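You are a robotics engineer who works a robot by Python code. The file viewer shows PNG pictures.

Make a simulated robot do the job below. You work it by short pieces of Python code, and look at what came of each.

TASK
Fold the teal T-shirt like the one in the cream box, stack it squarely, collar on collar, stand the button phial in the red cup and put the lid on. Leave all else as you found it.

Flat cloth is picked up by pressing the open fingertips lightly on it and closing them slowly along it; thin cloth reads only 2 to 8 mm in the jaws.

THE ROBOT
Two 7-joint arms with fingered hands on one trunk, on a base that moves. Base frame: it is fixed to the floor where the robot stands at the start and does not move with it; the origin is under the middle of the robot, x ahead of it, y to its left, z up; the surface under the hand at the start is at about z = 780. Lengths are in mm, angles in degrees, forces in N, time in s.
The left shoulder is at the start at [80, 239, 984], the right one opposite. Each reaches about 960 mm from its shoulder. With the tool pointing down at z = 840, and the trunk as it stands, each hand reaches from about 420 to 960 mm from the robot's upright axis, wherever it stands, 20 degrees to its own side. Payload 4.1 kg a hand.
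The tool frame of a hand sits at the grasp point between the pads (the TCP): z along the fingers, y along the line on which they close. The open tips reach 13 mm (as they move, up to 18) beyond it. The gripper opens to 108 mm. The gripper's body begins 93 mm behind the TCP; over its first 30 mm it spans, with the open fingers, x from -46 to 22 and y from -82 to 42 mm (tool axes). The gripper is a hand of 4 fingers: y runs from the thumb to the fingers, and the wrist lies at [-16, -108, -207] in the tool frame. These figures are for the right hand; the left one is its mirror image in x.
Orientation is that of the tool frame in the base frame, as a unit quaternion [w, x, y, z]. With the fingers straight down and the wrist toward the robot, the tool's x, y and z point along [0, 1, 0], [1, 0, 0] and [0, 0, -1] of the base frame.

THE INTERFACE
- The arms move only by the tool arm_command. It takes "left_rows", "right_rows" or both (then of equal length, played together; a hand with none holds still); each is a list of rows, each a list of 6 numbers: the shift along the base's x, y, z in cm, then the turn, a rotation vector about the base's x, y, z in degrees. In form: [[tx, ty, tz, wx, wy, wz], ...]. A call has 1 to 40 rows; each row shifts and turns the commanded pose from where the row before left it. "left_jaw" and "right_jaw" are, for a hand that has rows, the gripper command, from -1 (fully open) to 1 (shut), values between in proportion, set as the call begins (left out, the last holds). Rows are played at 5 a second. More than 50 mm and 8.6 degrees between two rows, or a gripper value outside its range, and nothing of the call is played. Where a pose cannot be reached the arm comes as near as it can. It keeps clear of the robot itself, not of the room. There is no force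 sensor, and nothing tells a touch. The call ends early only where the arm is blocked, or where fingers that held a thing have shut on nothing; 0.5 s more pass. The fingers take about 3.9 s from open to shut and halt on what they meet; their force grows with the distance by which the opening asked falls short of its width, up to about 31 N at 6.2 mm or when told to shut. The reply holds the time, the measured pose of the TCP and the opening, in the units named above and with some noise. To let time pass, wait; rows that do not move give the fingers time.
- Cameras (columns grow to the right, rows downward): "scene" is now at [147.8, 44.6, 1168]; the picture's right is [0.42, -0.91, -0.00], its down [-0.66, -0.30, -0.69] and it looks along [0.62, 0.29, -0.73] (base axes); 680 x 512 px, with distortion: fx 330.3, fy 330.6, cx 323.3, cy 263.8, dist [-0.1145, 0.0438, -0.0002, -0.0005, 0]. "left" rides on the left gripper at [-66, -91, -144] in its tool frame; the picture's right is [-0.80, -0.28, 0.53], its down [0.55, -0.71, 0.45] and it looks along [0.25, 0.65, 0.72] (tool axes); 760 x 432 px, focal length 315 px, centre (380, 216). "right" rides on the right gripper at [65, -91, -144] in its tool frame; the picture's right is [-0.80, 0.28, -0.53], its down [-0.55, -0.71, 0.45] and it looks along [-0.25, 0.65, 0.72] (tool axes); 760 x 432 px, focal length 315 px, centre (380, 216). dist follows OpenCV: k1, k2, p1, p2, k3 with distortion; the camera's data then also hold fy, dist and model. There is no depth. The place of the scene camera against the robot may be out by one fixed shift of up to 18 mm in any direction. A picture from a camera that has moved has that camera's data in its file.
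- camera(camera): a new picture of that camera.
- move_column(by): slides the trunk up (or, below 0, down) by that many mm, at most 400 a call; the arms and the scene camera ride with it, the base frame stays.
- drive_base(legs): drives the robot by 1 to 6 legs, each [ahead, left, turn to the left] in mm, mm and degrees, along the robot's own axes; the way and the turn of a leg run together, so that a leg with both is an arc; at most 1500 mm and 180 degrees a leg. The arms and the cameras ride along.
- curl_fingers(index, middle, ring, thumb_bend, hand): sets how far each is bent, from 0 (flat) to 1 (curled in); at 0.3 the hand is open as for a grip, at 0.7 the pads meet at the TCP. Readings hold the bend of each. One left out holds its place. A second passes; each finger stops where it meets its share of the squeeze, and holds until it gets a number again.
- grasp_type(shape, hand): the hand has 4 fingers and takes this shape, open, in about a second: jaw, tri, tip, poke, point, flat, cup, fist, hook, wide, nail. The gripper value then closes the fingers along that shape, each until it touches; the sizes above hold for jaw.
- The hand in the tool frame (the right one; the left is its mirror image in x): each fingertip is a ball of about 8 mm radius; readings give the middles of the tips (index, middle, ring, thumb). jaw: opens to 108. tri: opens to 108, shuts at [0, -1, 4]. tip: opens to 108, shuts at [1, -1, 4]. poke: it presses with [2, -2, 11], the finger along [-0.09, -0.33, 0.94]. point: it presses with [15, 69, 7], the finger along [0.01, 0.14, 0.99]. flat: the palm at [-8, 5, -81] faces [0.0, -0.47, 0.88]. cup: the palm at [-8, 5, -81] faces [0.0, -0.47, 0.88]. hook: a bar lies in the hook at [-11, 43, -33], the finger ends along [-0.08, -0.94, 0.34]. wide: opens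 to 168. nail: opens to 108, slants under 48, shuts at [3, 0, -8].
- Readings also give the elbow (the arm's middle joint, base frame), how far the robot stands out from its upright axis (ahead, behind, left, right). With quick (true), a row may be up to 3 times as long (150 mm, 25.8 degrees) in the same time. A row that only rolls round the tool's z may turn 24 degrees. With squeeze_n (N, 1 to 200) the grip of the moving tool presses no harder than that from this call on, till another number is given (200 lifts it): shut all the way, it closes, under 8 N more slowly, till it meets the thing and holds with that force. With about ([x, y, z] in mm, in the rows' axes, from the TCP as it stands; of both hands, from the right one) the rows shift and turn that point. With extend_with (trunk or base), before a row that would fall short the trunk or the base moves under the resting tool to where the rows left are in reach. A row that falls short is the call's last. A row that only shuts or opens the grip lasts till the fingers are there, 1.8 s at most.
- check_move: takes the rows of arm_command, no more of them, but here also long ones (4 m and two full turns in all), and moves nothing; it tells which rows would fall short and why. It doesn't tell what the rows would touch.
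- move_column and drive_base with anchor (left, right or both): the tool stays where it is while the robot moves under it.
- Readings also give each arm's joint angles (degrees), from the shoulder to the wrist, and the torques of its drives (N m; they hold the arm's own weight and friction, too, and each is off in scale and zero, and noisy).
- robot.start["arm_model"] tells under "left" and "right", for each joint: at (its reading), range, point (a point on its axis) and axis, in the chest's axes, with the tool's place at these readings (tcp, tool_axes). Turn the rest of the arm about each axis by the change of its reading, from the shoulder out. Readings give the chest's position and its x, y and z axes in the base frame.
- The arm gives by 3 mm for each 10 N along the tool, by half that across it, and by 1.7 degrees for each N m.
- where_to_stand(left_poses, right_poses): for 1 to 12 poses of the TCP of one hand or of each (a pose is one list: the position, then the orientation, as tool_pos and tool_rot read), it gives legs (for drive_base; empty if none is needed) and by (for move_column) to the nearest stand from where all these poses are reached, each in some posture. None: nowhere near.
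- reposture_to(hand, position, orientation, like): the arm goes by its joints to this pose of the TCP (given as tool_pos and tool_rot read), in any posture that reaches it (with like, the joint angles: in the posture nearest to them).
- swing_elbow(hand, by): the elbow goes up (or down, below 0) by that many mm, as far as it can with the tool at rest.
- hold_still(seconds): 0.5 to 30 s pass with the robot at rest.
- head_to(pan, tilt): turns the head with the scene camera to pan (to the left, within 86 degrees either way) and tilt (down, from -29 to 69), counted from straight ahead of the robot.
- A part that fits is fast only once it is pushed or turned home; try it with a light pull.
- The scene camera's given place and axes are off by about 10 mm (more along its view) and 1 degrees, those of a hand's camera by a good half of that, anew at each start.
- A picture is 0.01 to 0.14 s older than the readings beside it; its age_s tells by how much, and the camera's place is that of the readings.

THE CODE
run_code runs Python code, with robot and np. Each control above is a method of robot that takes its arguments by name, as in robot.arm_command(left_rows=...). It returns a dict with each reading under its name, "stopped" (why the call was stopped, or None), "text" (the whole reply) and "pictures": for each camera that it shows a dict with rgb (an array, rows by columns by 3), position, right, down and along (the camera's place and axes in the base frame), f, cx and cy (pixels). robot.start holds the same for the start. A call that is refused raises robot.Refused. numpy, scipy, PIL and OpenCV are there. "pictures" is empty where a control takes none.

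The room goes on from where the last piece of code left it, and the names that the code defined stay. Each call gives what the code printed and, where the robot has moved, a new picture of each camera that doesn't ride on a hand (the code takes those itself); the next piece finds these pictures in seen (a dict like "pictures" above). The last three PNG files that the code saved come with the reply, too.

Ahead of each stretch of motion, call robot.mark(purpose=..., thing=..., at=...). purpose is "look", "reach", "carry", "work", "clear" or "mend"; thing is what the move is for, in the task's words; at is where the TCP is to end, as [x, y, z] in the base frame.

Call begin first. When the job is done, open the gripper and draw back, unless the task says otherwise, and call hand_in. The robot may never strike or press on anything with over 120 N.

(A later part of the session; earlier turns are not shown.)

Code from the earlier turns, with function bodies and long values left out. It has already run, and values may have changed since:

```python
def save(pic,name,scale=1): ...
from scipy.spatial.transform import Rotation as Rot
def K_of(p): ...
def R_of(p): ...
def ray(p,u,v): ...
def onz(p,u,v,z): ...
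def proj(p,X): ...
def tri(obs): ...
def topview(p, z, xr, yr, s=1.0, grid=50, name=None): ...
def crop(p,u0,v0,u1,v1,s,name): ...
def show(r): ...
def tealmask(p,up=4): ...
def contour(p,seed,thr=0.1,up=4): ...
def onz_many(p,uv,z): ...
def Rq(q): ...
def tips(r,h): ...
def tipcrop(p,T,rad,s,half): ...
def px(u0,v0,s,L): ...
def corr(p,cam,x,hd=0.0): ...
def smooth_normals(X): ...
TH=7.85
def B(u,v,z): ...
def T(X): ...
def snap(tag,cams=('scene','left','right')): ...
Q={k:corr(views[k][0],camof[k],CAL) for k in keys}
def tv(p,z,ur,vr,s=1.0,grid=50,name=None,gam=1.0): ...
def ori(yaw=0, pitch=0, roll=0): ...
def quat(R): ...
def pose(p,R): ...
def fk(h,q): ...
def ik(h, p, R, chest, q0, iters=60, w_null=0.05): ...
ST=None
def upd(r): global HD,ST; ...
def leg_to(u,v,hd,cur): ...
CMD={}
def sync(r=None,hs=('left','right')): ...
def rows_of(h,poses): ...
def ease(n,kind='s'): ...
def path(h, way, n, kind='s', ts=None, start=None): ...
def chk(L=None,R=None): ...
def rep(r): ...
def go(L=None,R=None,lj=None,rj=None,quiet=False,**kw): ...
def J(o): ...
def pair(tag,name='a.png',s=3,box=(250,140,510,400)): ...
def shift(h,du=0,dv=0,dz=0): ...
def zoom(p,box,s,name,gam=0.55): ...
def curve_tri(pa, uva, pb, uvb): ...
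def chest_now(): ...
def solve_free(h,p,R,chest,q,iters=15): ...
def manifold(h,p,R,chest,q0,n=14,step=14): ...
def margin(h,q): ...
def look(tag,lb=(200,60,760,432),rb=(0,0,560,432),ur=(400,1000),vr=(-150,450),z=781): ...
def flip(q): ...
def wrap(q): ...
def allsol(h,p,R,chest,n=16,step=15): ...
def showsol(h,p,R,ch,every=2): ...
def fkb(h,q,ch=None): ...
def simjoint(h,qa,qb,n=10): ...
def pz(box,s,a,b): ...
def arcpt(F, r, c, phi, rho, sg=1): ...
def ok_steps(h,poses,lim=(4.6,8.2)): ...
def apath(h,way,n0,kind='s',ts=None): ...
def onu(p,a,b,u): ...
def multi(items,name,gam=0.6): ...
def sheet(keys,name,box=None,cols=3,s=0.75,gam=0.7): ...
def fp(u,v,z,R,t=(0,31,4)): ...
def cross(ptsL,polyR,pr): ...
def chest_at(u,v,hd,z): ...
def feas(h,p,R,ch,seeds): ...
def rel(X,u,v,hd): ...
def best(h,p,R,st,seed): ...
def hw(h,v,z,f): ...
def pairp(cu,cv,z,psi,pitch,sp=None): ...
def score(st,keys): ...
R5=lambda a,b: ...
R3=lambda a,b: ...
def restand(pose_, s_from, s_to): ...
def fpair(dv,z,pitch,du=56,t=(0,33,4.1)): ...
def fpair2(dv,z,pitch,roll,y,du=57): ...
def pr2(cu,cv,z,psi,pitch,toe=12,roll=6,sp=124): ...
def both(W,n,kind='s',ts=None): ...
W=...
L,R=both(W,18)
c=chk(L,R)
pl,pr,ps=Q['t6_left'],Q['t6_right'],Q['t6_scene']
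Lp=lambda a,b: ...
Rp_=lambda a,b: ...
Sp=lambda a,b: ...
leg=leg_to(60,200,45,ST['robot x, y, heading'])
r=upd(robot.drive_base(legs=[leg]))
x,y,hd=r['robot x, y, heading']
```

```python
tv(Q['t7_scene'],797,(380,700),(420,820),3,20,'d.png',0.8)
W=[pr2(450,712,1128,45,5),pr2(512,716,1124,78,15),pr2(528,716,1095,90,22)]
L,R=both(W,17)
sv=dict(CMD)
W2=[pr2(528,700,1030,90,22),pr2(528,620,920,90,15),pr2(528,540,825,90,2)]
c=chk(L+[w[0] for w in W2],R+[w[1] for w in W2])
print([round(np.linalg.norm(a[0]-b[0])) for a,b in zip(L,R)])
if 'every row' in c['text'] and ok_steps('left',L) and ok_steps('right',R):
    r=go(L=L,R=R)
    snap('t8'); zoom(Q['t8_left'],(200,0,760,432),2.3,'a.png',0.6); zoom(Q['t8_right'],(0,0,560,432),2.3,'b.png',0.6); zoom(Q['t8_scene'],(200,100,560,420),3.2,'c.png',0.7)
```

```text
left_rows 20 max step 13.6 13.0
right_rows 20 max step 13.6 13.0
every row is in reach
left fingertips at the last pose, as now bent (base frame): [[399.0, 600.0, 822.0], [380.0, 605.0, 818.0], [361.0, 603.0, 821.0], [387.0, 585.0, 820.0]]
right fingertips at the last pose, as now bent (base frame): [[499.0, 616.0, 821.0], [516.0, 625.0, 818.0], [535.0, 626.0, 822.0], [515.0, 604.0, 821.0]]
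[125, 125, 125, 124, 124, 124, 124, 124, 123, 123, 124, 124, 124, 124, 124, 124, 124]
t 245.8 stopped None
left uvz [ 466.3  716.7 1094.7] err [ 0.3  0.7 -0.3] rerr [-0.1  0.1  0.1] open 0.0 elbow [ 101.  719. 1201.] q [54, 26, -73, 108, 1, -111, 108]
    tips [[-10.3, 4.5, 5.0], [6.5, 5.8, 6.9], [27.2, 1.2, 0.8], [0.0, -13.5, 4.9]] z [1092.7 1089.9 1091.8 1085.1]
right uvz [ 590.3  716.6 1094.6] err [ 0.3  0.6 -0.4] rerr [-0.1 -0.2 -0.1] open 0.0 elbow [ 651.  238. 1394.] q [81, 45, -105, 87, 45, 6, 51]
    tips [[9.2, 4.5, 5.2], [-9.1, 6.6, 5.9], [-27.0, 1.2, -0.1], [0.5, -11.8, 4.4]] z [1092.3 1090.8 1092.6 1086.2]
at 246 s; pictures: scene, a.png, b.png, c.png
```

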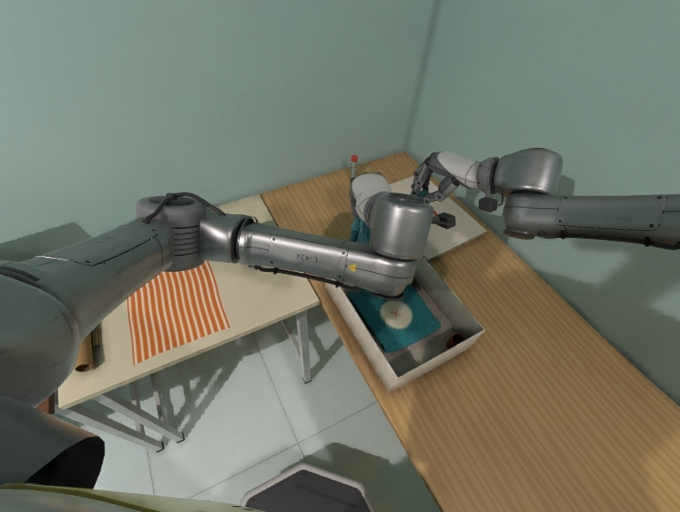

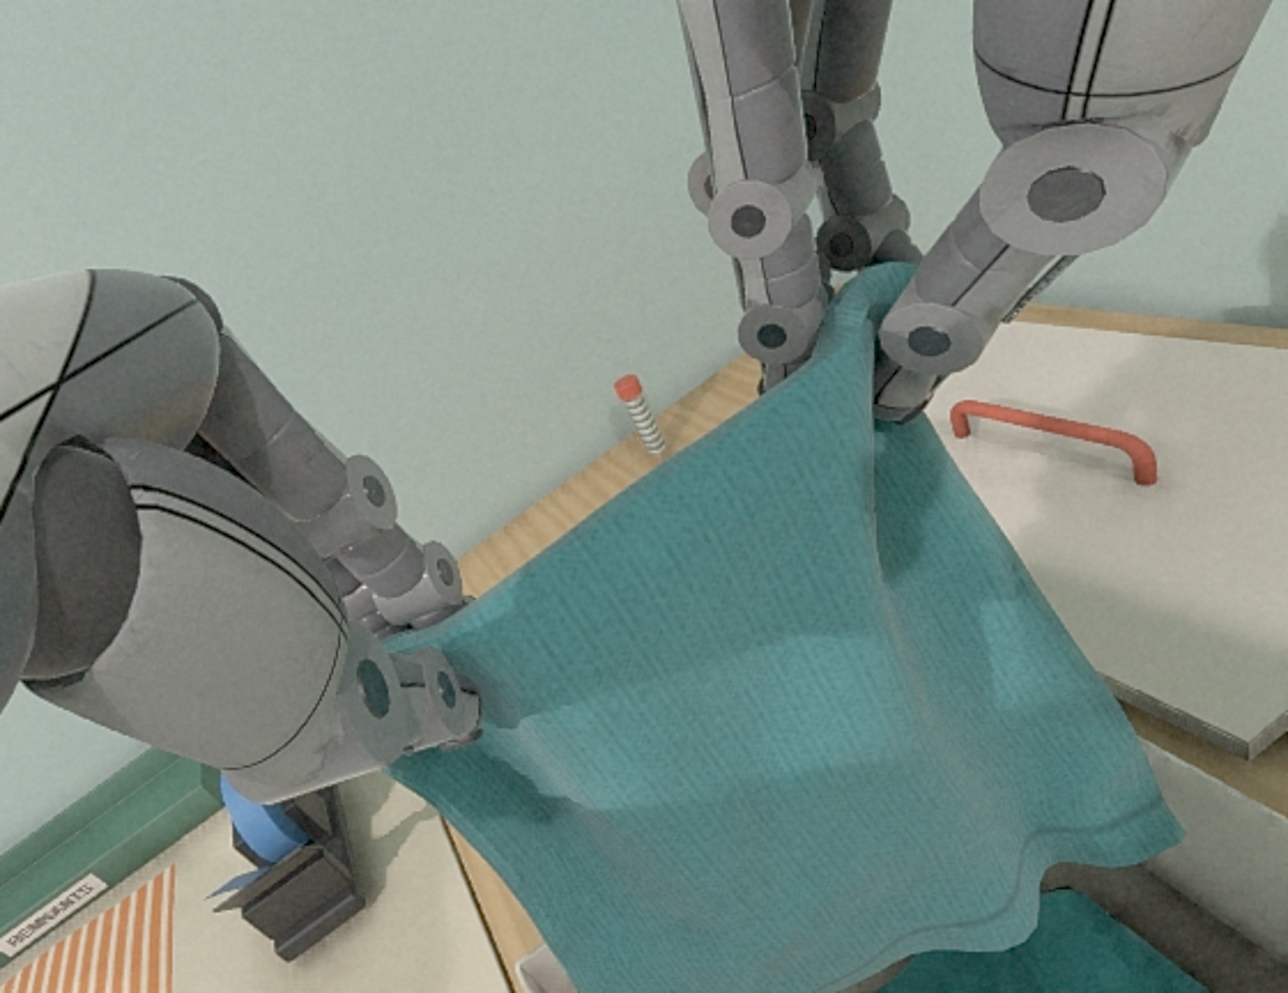

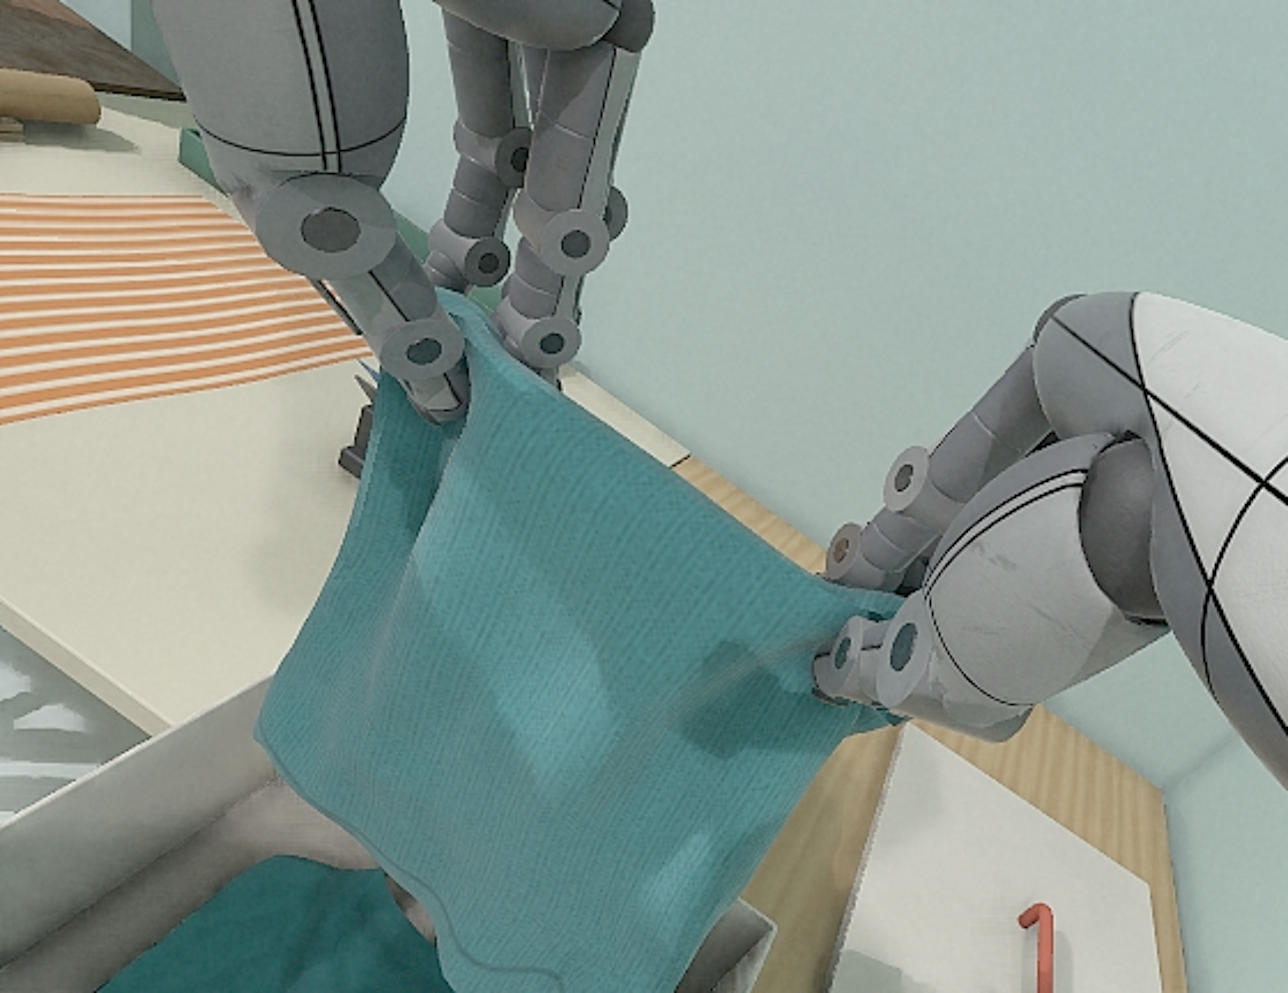

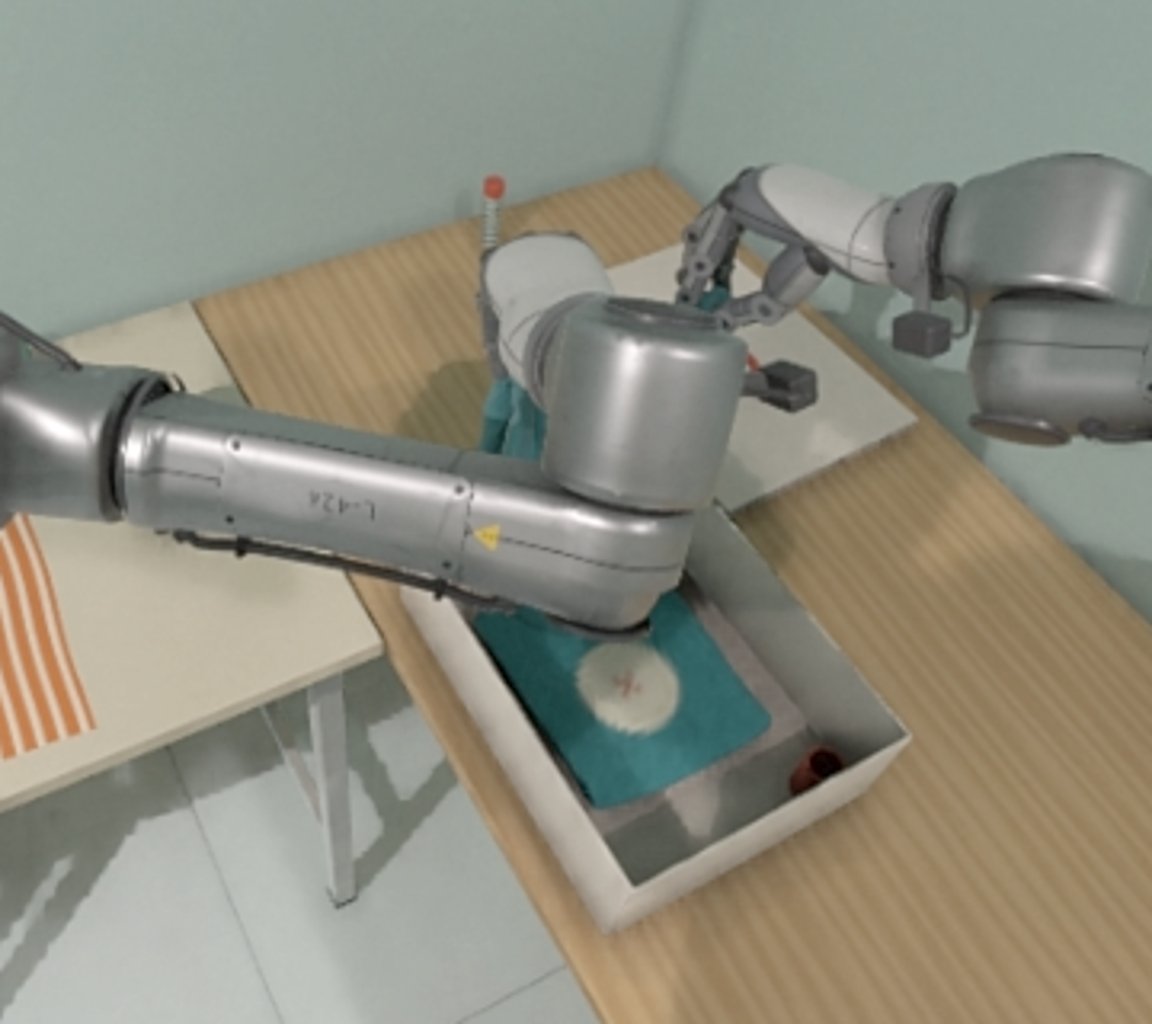

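```python
pl,pr,ps=Q['t8_left'],Q['t8_right'],Q['t8_scene']
Lp=lambda a,b:(pl,200+a/2.3,b/2.3); Rp_=lambda a,b:(pr,a/2.3,b/2.3)
for nm,obs in [('hem notch',[Lp(1045,868),Rp_(560,985)]),('hem notch2',[Lp(905,955),Rp_(385,870)]),('hem wave',[Lp(1025,945),Rp_(450,985)])]:
    X,res=tri(obs); print(nm,T(X),res)
print('hem far corner ray',[T(onz(*Lp(1185,835),z)) for z in (915,925,935)])
print('hem near corner ray',[T(onz(*Rp_(255,738),z)) for z in (915,925,935)])
print('model far shoulder (left cam)',T(onz(*Lp(1075,890),797)),' near shoulder (right cam)',T(onz(*Rp_(268,857),797)))
tv(Q['t7_scene'],797,(380,700),(420,820),3,20,'a.png',0.8)
tv(Q['t7_right'],797,(380,700),(420,820),3,20,'b.png',0.7)
zoom(ps,(320,190,400,300),9,'c.png',0.7)
```

```text
hem notch [581.1 690.6 912.5] [3.3 3.3]
hem notch2 [521.1 669.1 963.8] [1.2 1.2]
hem wave [553.4 670.3 927.2] [0.3 0.3]
hem far corner ray [array([613.1, 673.2, 915. ]), array([608.5, 669.8, 925. ]), array([604. , 666.4, 935. ])]
hem near corner ray [array([442.9, 699.4, 915. ]), array([447.4, 694.5, 925. ]), array([452. , 689.6, 935. ])]
model far shoulder (left cam) [618.8 719.6 797. ]  near shoulder (right cam) [442.1 721.5 797. ]
at 246 s; pictures: a.png, b.png, c.png
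```

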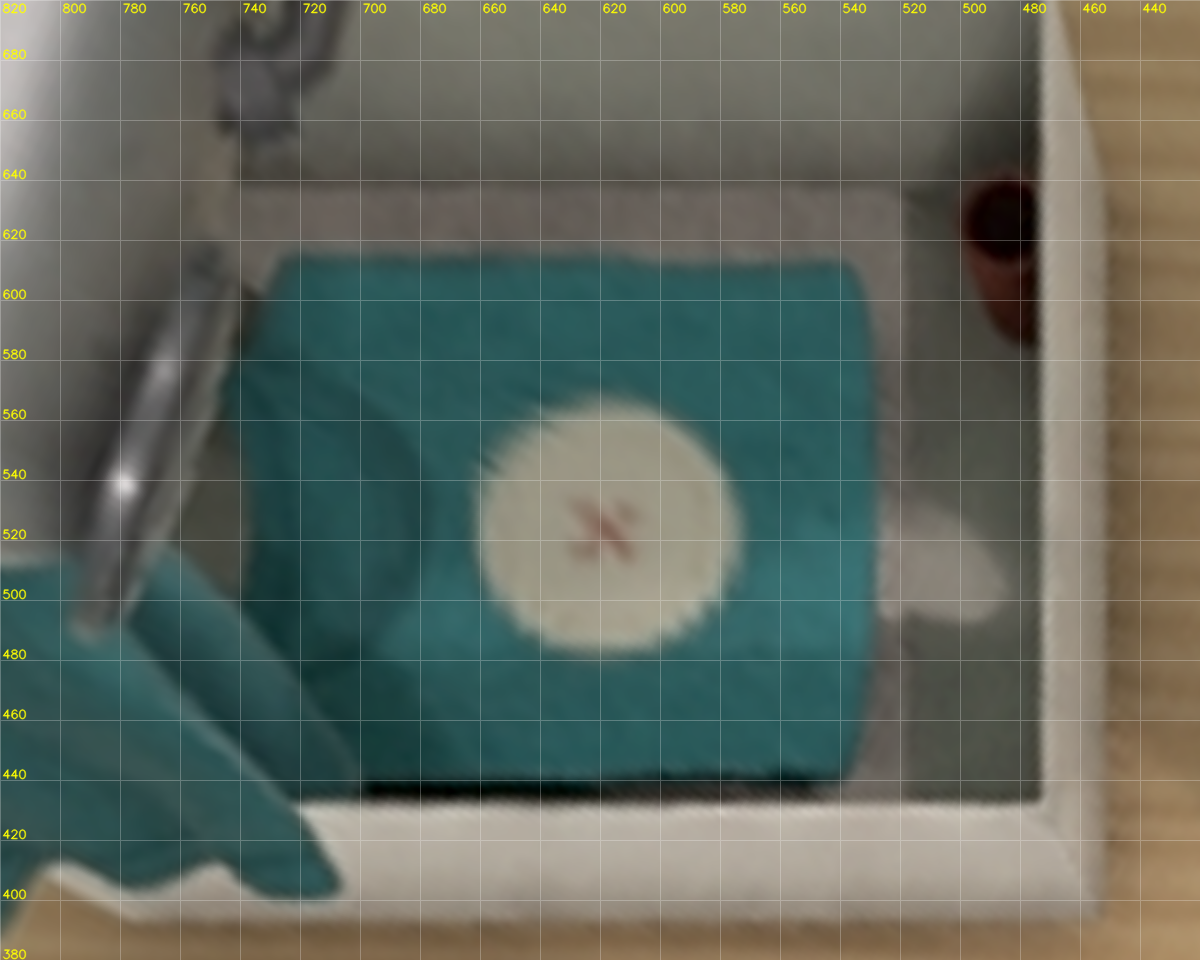

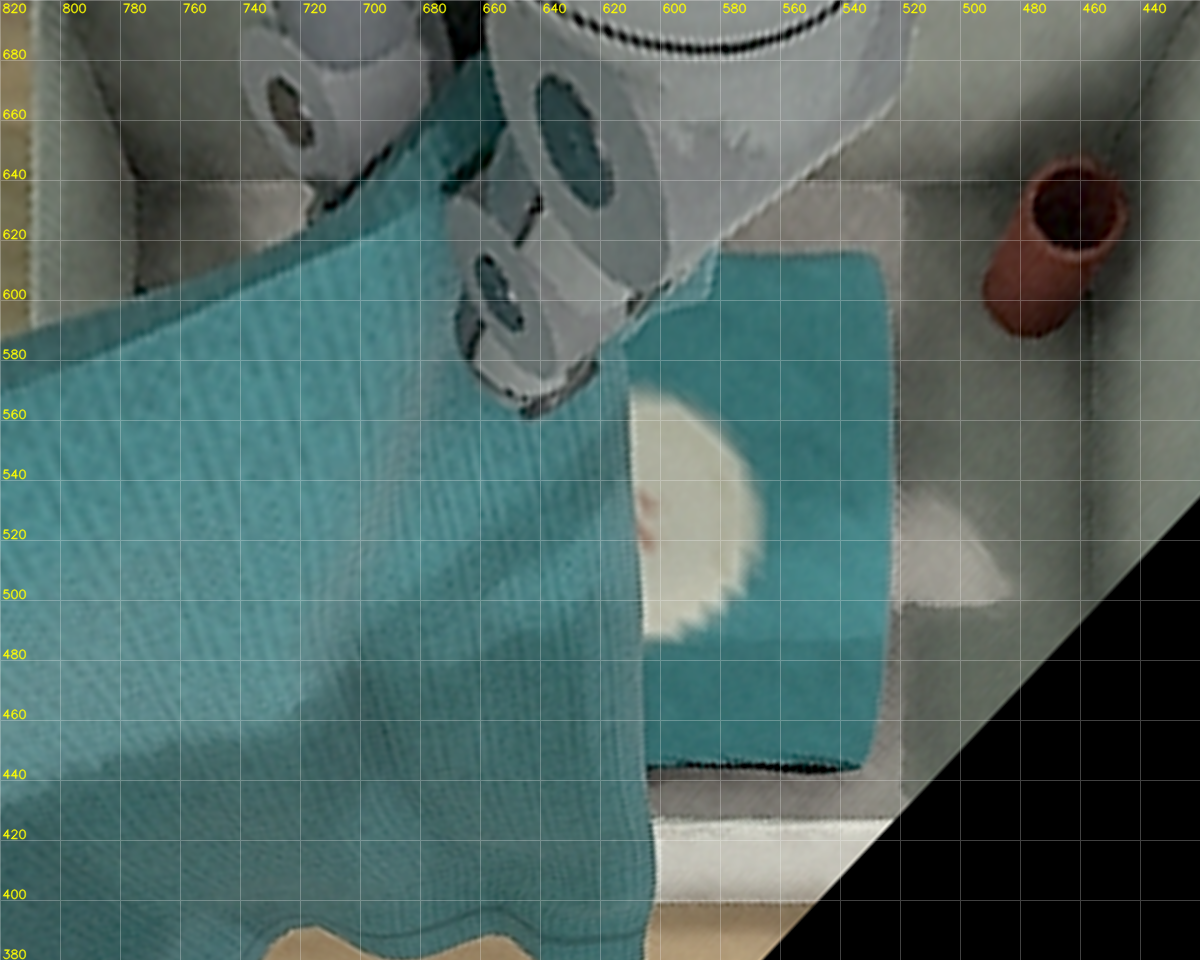

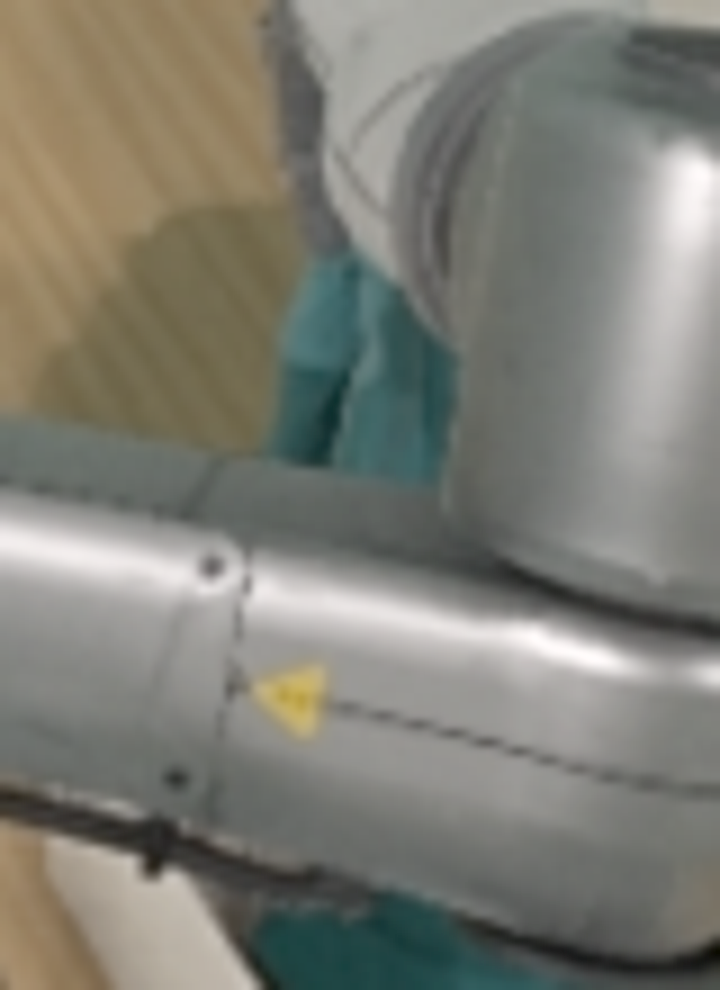

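```python
UC=529
W=[pr2(UC,775,1114,90,14),pr2(UC,836,1095,90,6),pr2(UC,838,1030,90,4),pr2(UC,805,1006,90,4)]
L,R=both(W,13)
W2=[pr2(UC,778,1006,90,6),pr2(UC,715,989,90,14),pr2(UC,673,951,90,20),pr2(UC,635,905,90,20),pr2(UC,598,868,90,15),pr2(UC,562,840,90,8),pr2(UC,536,823,90,2)]
c=chk(L+[w[0] for w in W2],R+[w[1] for w in W2])
if 'every row' in c['text'] and ok_steps('left',L) and ok_steps('right',R):
    robot.mark(purpose='carry',thing='teal T-shirt (onto the model in the cream box)',at=B(UC+62,536,823).round().tolist())
    r=go(L=L,R=R)
    snap('t9'); zoom(Q['t9_left'],(200,0,760,432),2.3,'a.png',0.6); zoom(Q['t9_right'],(0,0,560,432),2.3,'b.png',0.6); zoom(Q['t9_scene'],(200,100,560,420),3.2,'c.png',0.7)
```

```text
left_rows 20 max step 6.53 8.0
right_rows 20 max step 6.53 8.0
right hand would fall short: row 8, 9, 10, 11, 12 (row 8: joint 3 at its end (1 is at the shoulder); short by 21.0 mm and 1.0 degrees; another posture of the arm reaches the last pose; with extend_with the robot looks for a place from which the rows are in reach)
left fingertips at the last pose, as now bent (base frame): [[400.0, 598.0, 819.0], [383.0, 602.0, 815.0], [363.0, 598.0, 819.0], [389.0, 582.0, 817.0]]
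right fingertips at the last pose, as now bent (base frame): [[501.0, 612.0, 819.0], [518.0, 621.0, 816.0], [537.0, 622.0, 820.0], [516.0, 601.0, 819.0]]
at 246 s; pictures: scene
```

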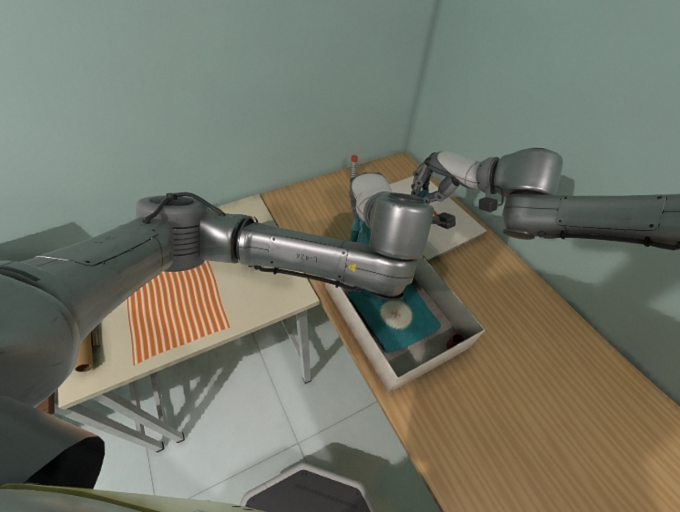

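```python
def pr3(cu,cv,z,pl_,pr__):
    return pr2(cu,cv,z,90,pl_)[0],pr2(cu,cv,z,90,pr__)[1]
for a,b,vm in [(22,22,836),(14,22,836),(10,25,832),(18,28,830)]:
    W=[pr3(UC,775,1114,a,b),pr3(UC,vm-2,1095,a,b),pr3(UC,vm,1030,a,b),pr3(UC,803,1006,a,b)]
    L,R=both(W,13)
    W2=[pr3(UC,778,1006,a,b),pr3(UC,715,989,20,22),pr3(UC,673,951,20,20),pr3(UC,635,905,20,20),pr3(UC,598,868,15,15),pr3(UC,562,840,8,8),pr3(UC,536,823,2,2)]
    print(a,b,vm); c=chk(L+[w[0] for w in W2],R+[w[1] for w in W2])
    if 'every row' in c['text']: break
```

```text
22 22 836
left_rows 20 max step 6.53 7.0
right_rows 20 max step 6.53 7.0
every row is in reach
left fingertips at the last pose, as now bent (base frame): [[400.0, 598.0, 819.0], [383.0, 601.0, 816.0], [363.0, 598.0, 819.0], [389.0, 582.0, 818.0]]
right fingertips at the last pose, as now bent (base frame): [[501.0, 612.0, 819.0], [518.0, 621.0, 816.0], [537.0, 622.0, 820.0], [516.0, 601.0, 819.0]]
at 246 s; pictures: scene
```

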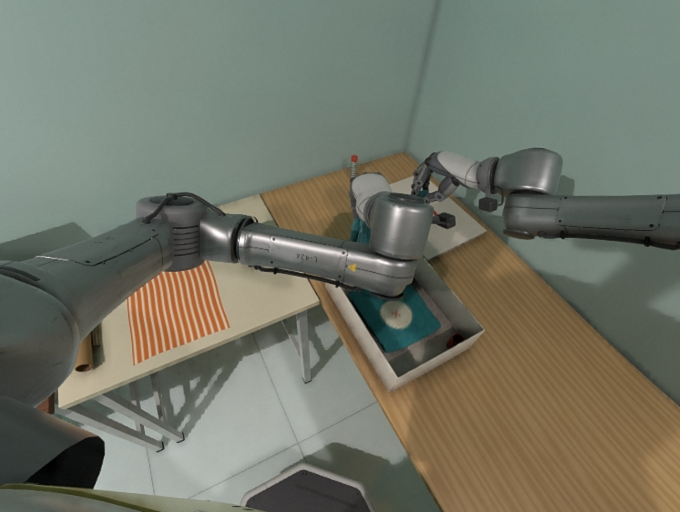

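```python
assert ok_steps('left',L) and ok_steps('right',R)
robot.mark(purpose='carry',thing='teal T-shirt (onto the model in the cream box)',at=B(UC+62,536,823).round().tolist())
r=go(L=L,R=R)
snap('t9'); zoom(Q['t9_left'],(200,0,760,432),2.3,'a.png',0.6); zoom(Q['t9_right'],(0,0,560,432),2.3,'b.png',0.6); zoom(Q['t9_scene'],(200,100,560,420),3.2,'c.png',0.7)
```

```text
t 250.2 stopped None
left uvz [ 467.2  802.5 1006.1] err [ 0.2 -0.5  0.1] rerr [-0.2  0.1  0.2] open 0.0 elbow [  67.  727. 1188.] q [50, 30, -75, 93, -2, -92, 111]
    tips [[-10.3, 4.5, 5.0], [6.5, 5.8, 6.9], [27.2, 1.2, 0.8], [0.0, -13.5, 4.9]] z [1004.1 1001.3 1003.2  996.6]
right uvz [ 591.3  803.  1006.3] err [ 0.3 -0.   0.3] rerr [-0.1 -0.2 -0. ] open 0.0 elbow [ 577.  344. 1323.] q [78, 23, -117, 53, 47, 21, 59]
    tips [[9.2, 4.5, 5.2], [-9.1, 6.6, 5.9], [-27.0, 1.2, -0.1], [0.5, -11.8, 4.4]] z [1004.  1002.5 1004.3  997.9]
at 251 s; pictures: scene, a.png, b.png, c.png
```

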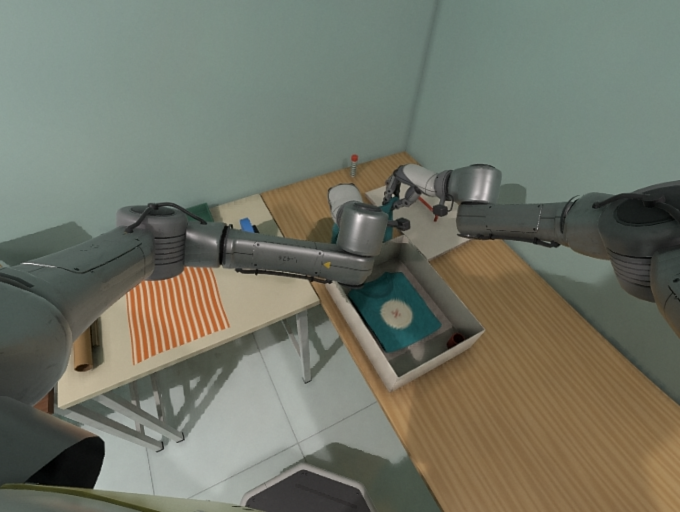

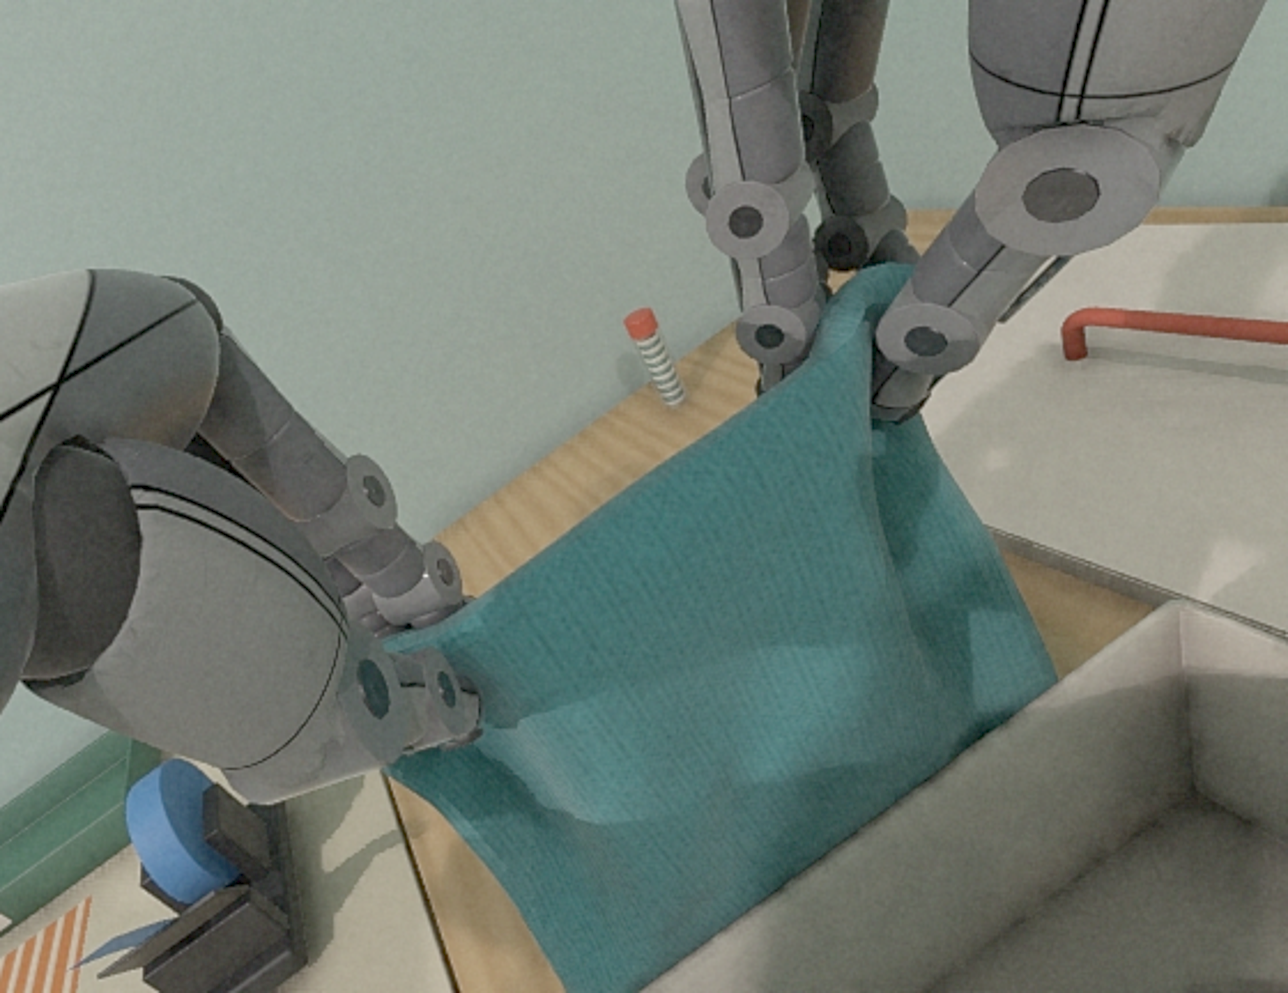

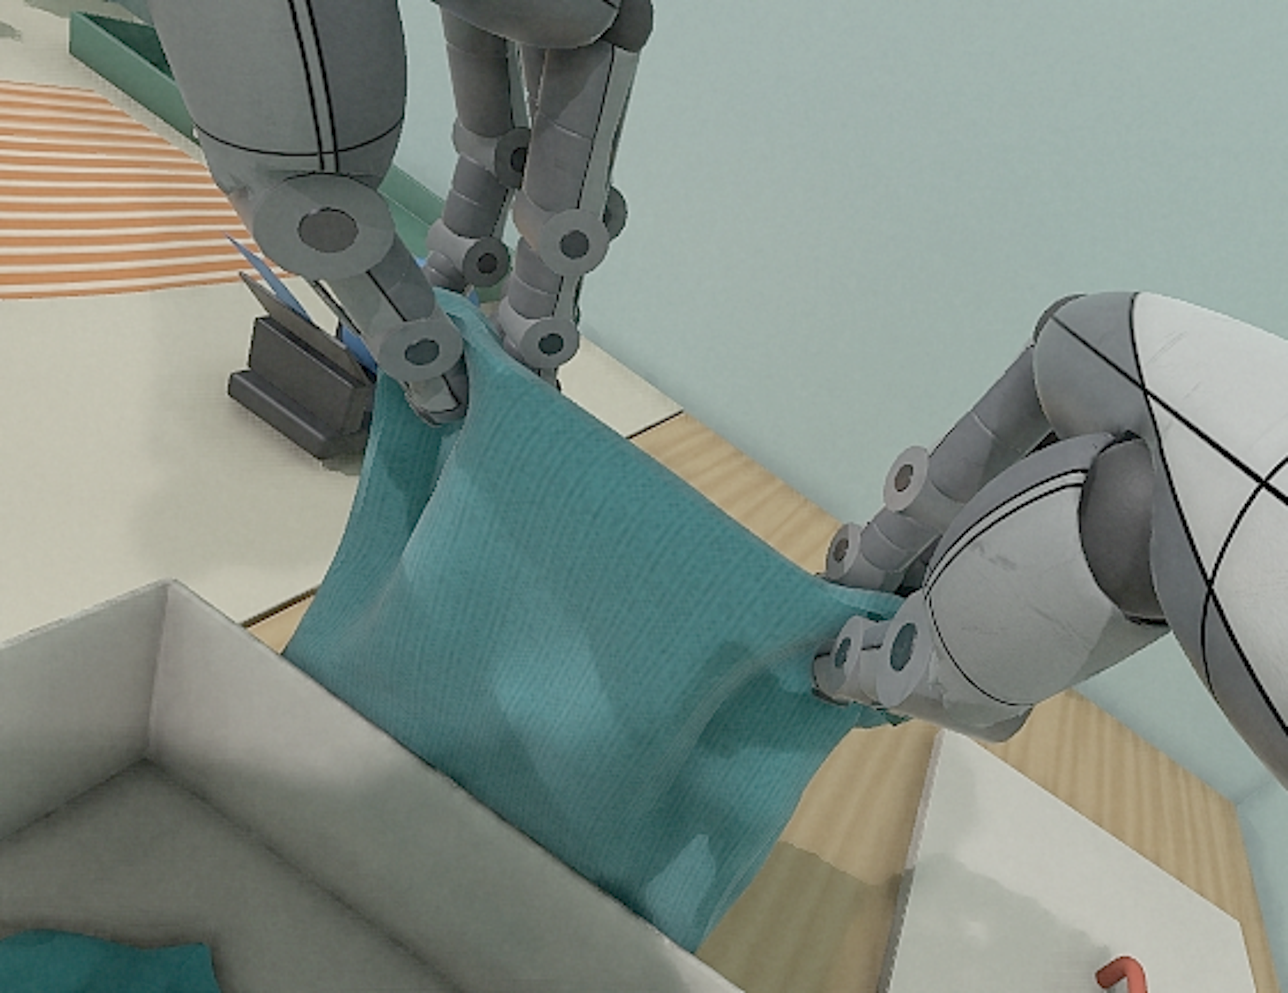

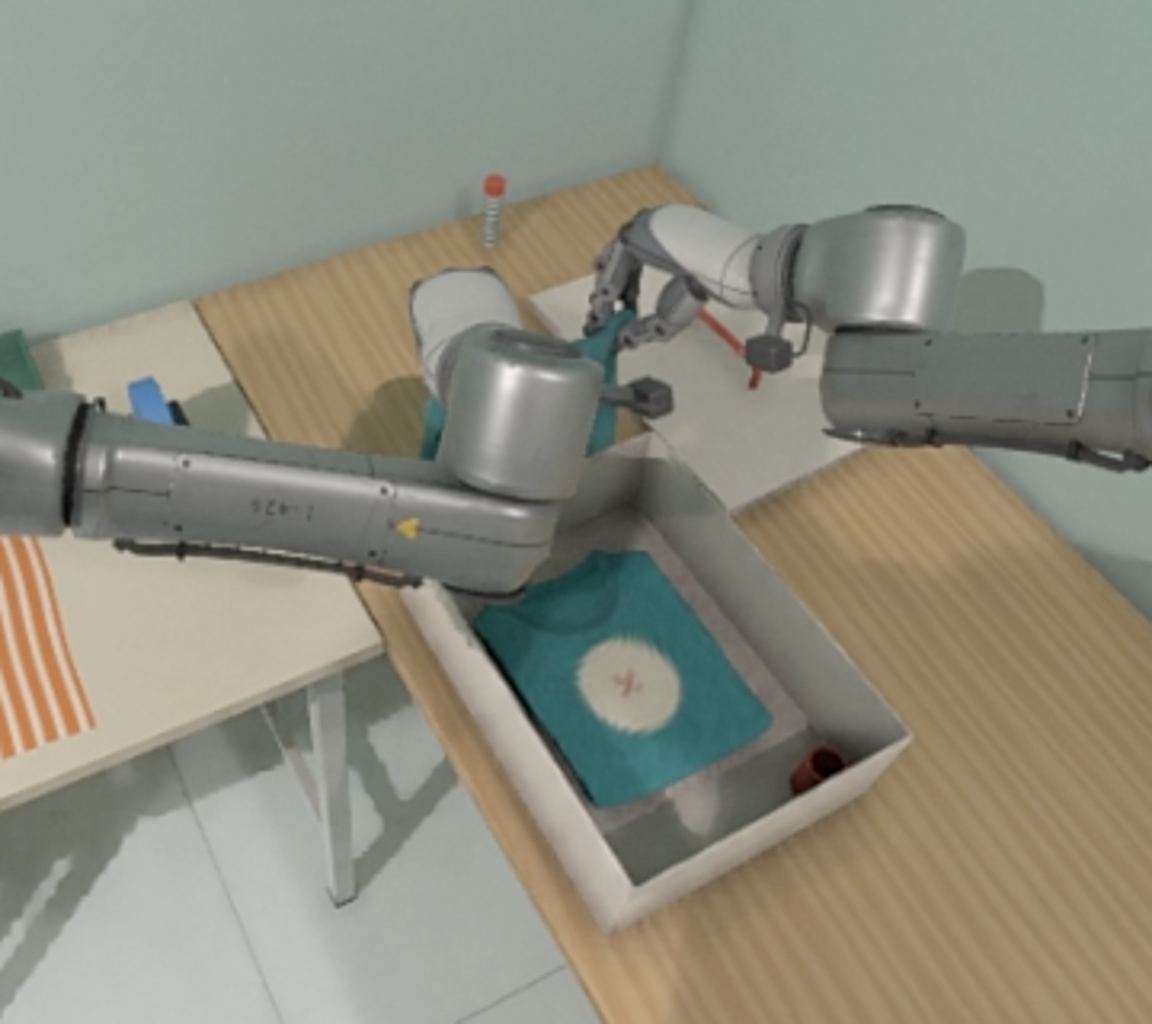

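```python
W=[pr3(UC,765,1004,22,22),pr3(UC,715,988,22,22),pr3(UC,675,952,22,22),pr3(UC,648,920,22,22)]
L,R=both(W,10)
r=go(L=L,R=R)
snap('u1'); zoom(Q['u1_left'],(200,0,760,432),2.3,'a.png',0.6); zoom(Q['u1_right'],(0,0,560,432),2.3,'b.png',0.6); zoom(Q['u1_scene'],(200,100,560,420),3.2,'c.png',0.7)
```

```text
t 256.8 stopped None
left uvz [467.2 648.7 920. ] err [0.2 0.7 0. ] rerr [-0.   0.3  0.1] open 0.0 elbow [ 100.  643. 1119.] q [43, 16, -84, 88, -11, -101, 120]
    tips [[-10.3, 4.5, 5.0], [6.5, 5.8, 6.9], [27.2, 1.2, 0.8], [0.0, -13.5, 4.9]] z [918.  915.2 917.2 910.4]
right uvz [591.  648.7 920.4] err [0.  0.7 0.4] rerr [ 0.  -0.1 -0.1] open 0.0 elbow [ 632.  191. 1252.] q [58, 41, -96, 78, 36, 9, 40]
    tips [[9.2, 4.5, 5.2], [-9.1, 6.6, 5.9], [-27.0, 1.2, -0.1], [0.5, -11.8, 4.4]] z [918.2 916.6 918.4 912. ]
at 257 s; pictures: scene, a.png, b.png, c.png
```

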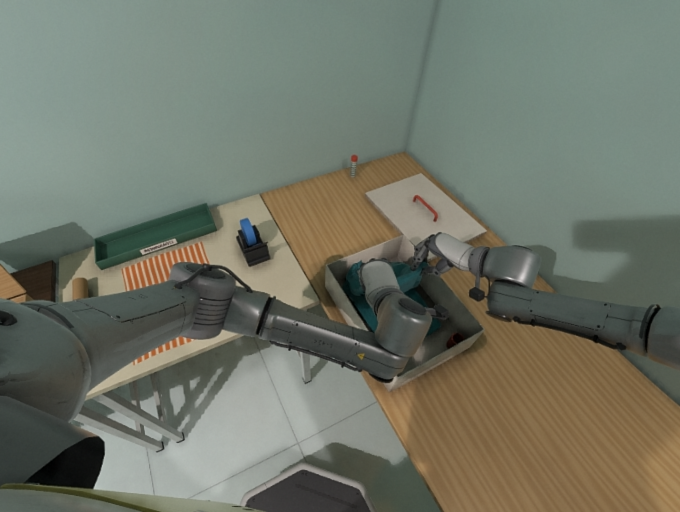

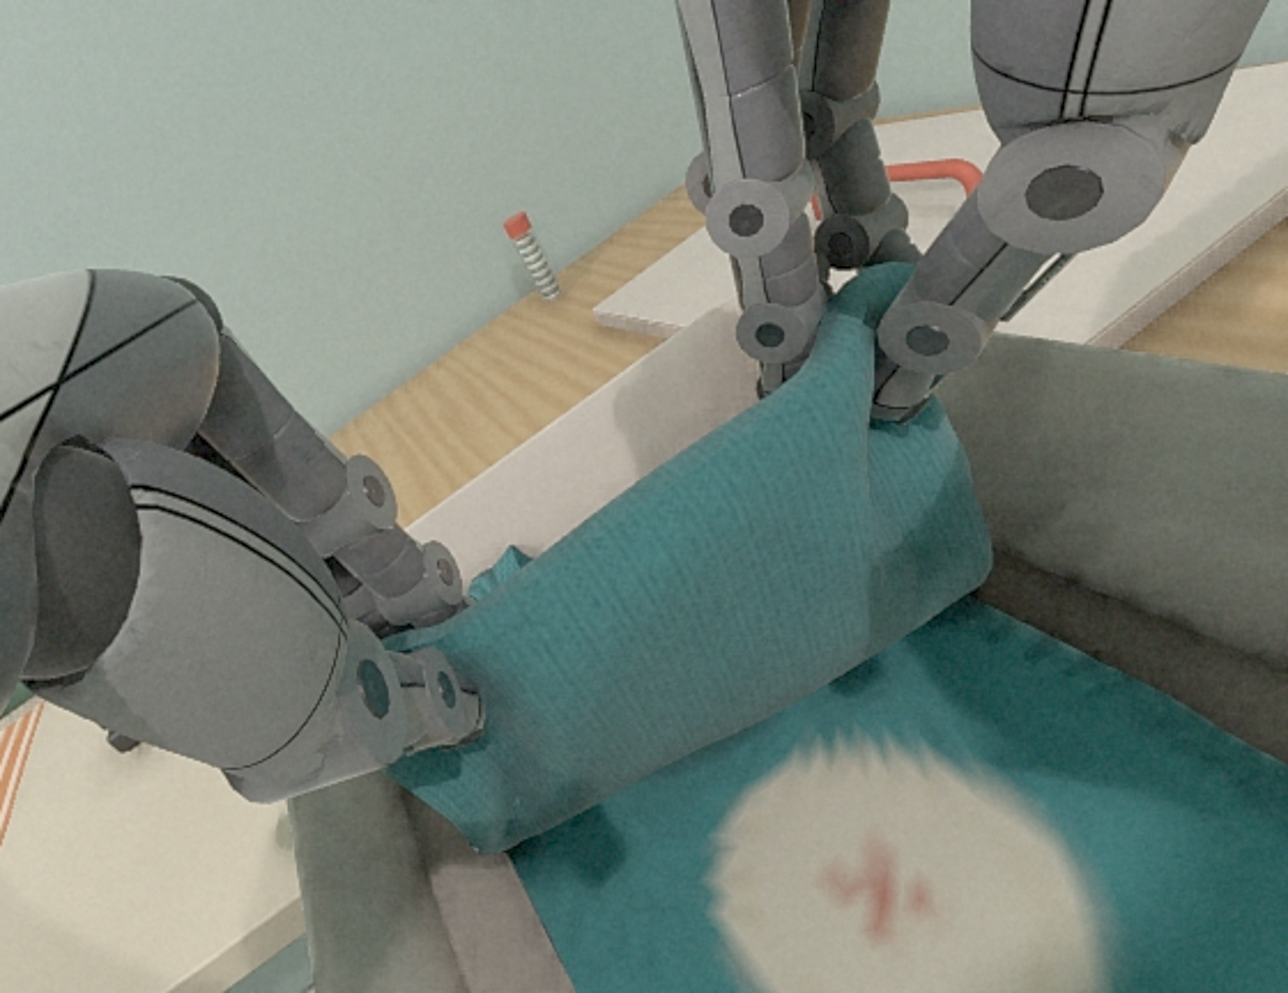

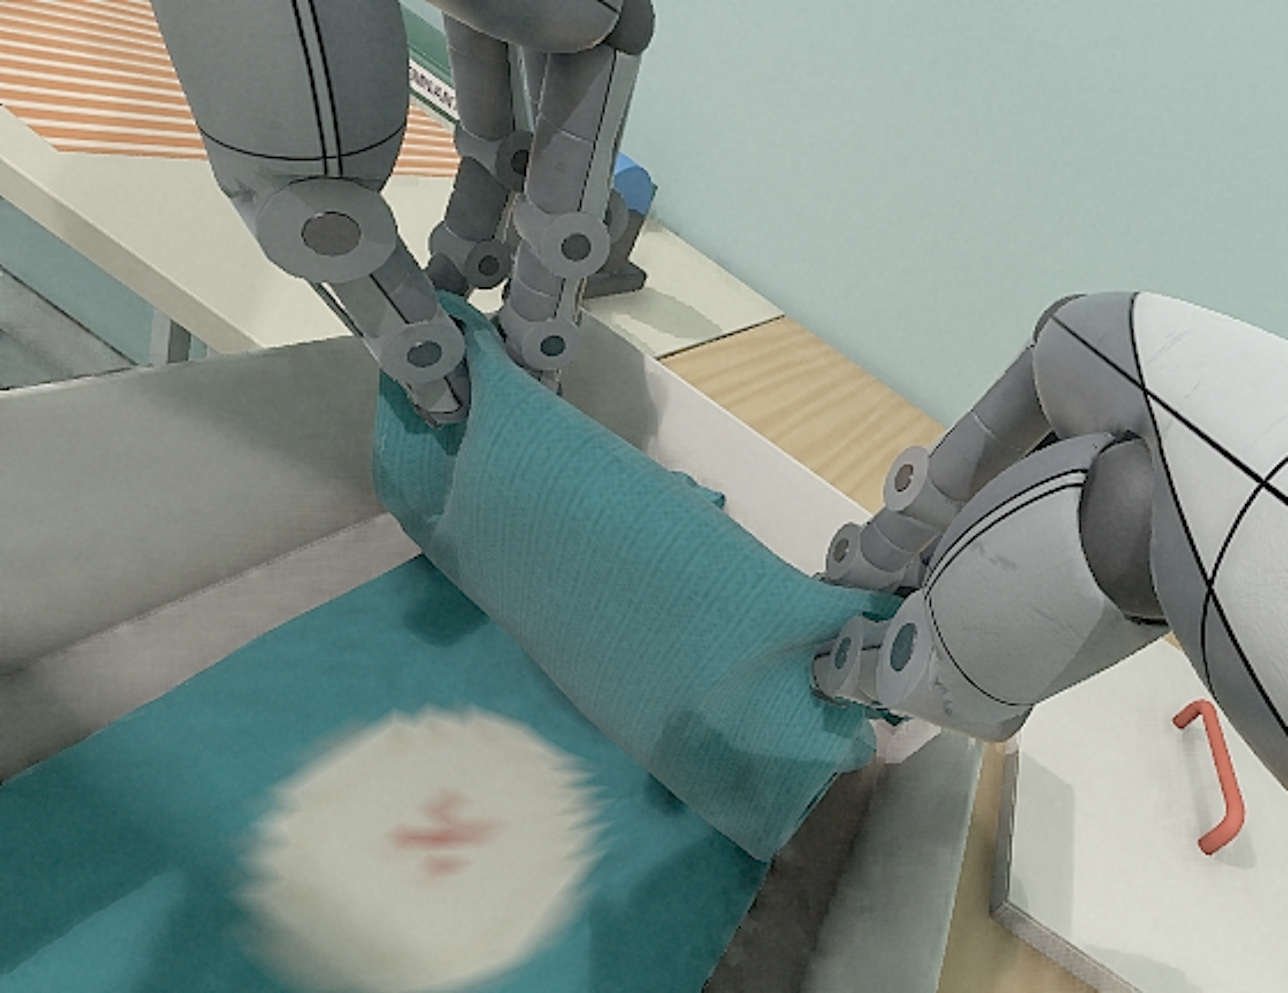

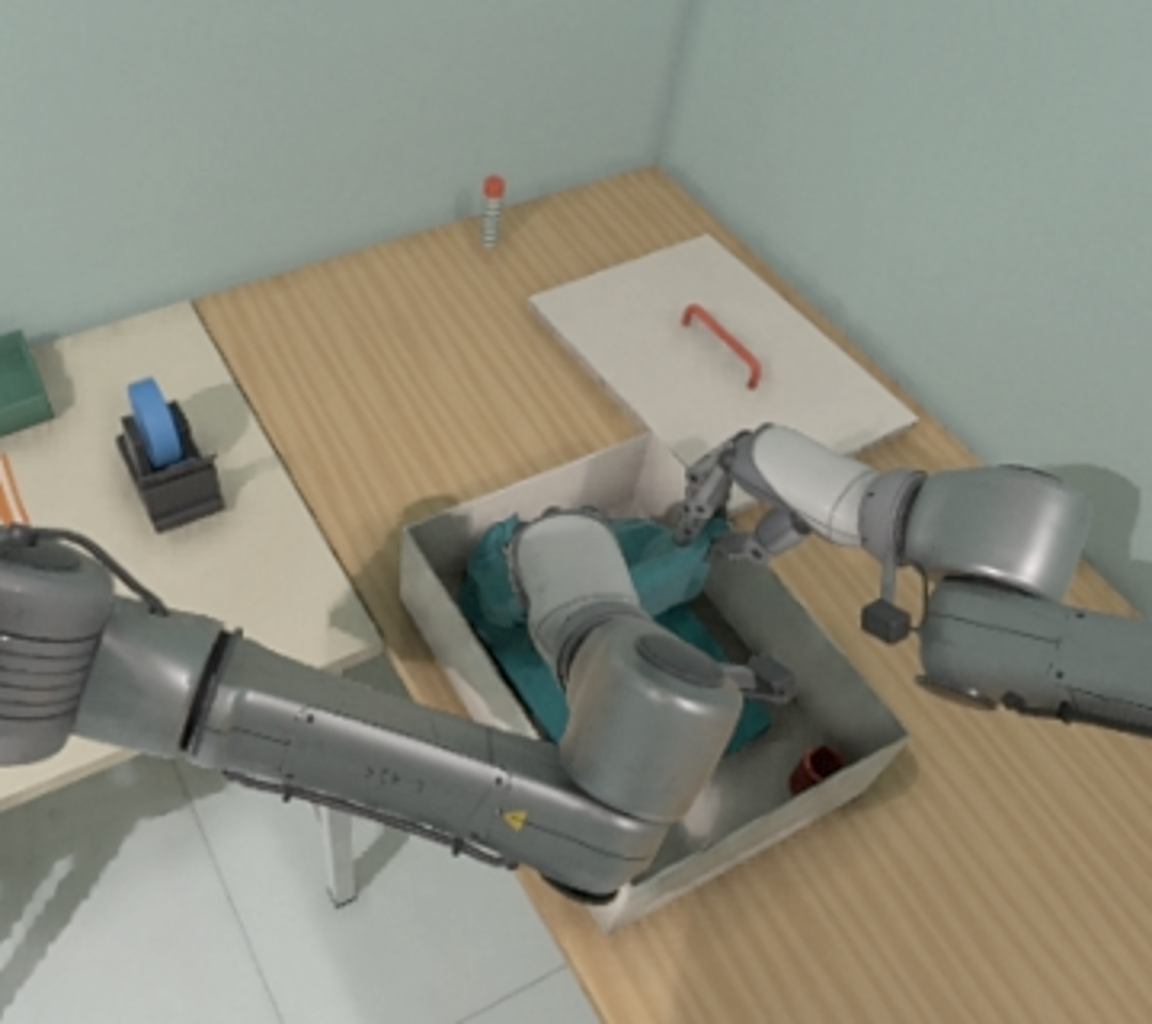

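```python
W=[pr3(UC,605,878,18,18),pr3(UC,562,843,8,8)]
L,R=both(W,8)
c=chk(L,R)
r=go(L=L,R=R)
snap('u2'); zoom(Q['u2_left'],(200,0,760,432),2.3,'a.png',0.6); zoom(Q['u2_right'],(0,0,560,432),2.3,'b.png',0.6); zoom(Q['u2_scene'],(290,200,520,410),5,'c.png',0.7)
```

```text
left_rows 8 max step 1.98 3.31
right_rows 8 max step 1.98 3.31
every row is in reach
left fingertips at the last pose, as now bent (base frame): [[396.0, 624.0, 840.0], [380.0, 628.0, 836.0], [359.0, 624.0, 840.0], [385.0, 608.0, 836.0]]
right fingertips at the last pose, as now bent (base frame): [[497.0, 638.0, 840.0], [514.0, 647.0, 837.0], [533.0, 648.0, 841.0], [512.0, 627.0, 838.0]]
t 259.5 stopped None
left uvz [467.  562.6 843.3] err [0.  0.6 0.3] rerr [ 0.2 -0.1  0.2] open 0.0 elbow [ 106.  593. 1088.] q [38, 9, -84, 82, -4, -96, 123]
    tips [[-10.3, 4.5, 5.0], [6.6, 5.0, 6.1], [27.2, 1.2, 0.8], [0.0, -13.5, 4.9]] z [840.1 837.3 839.9 836.5]
right uvz [591.  562.5 844. ] err [-0.   0.5  1. ] rerr [ 0.   0.2 -0. ] open 0.0 elbow [ 638.  177. 1257.] q [58, 44, -106, 80, 36, 4, 43]
    tips [[9.2, 4.5, 5.2], [-9.1, 6.6, 5.9], [-27.0, 1.2, -0.1], [0.5, -11.8, 4.4]] z [840.5 838.1 841.4 838.1]
at 260 s; pictures: scene, a.png, b.png, c.png
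```

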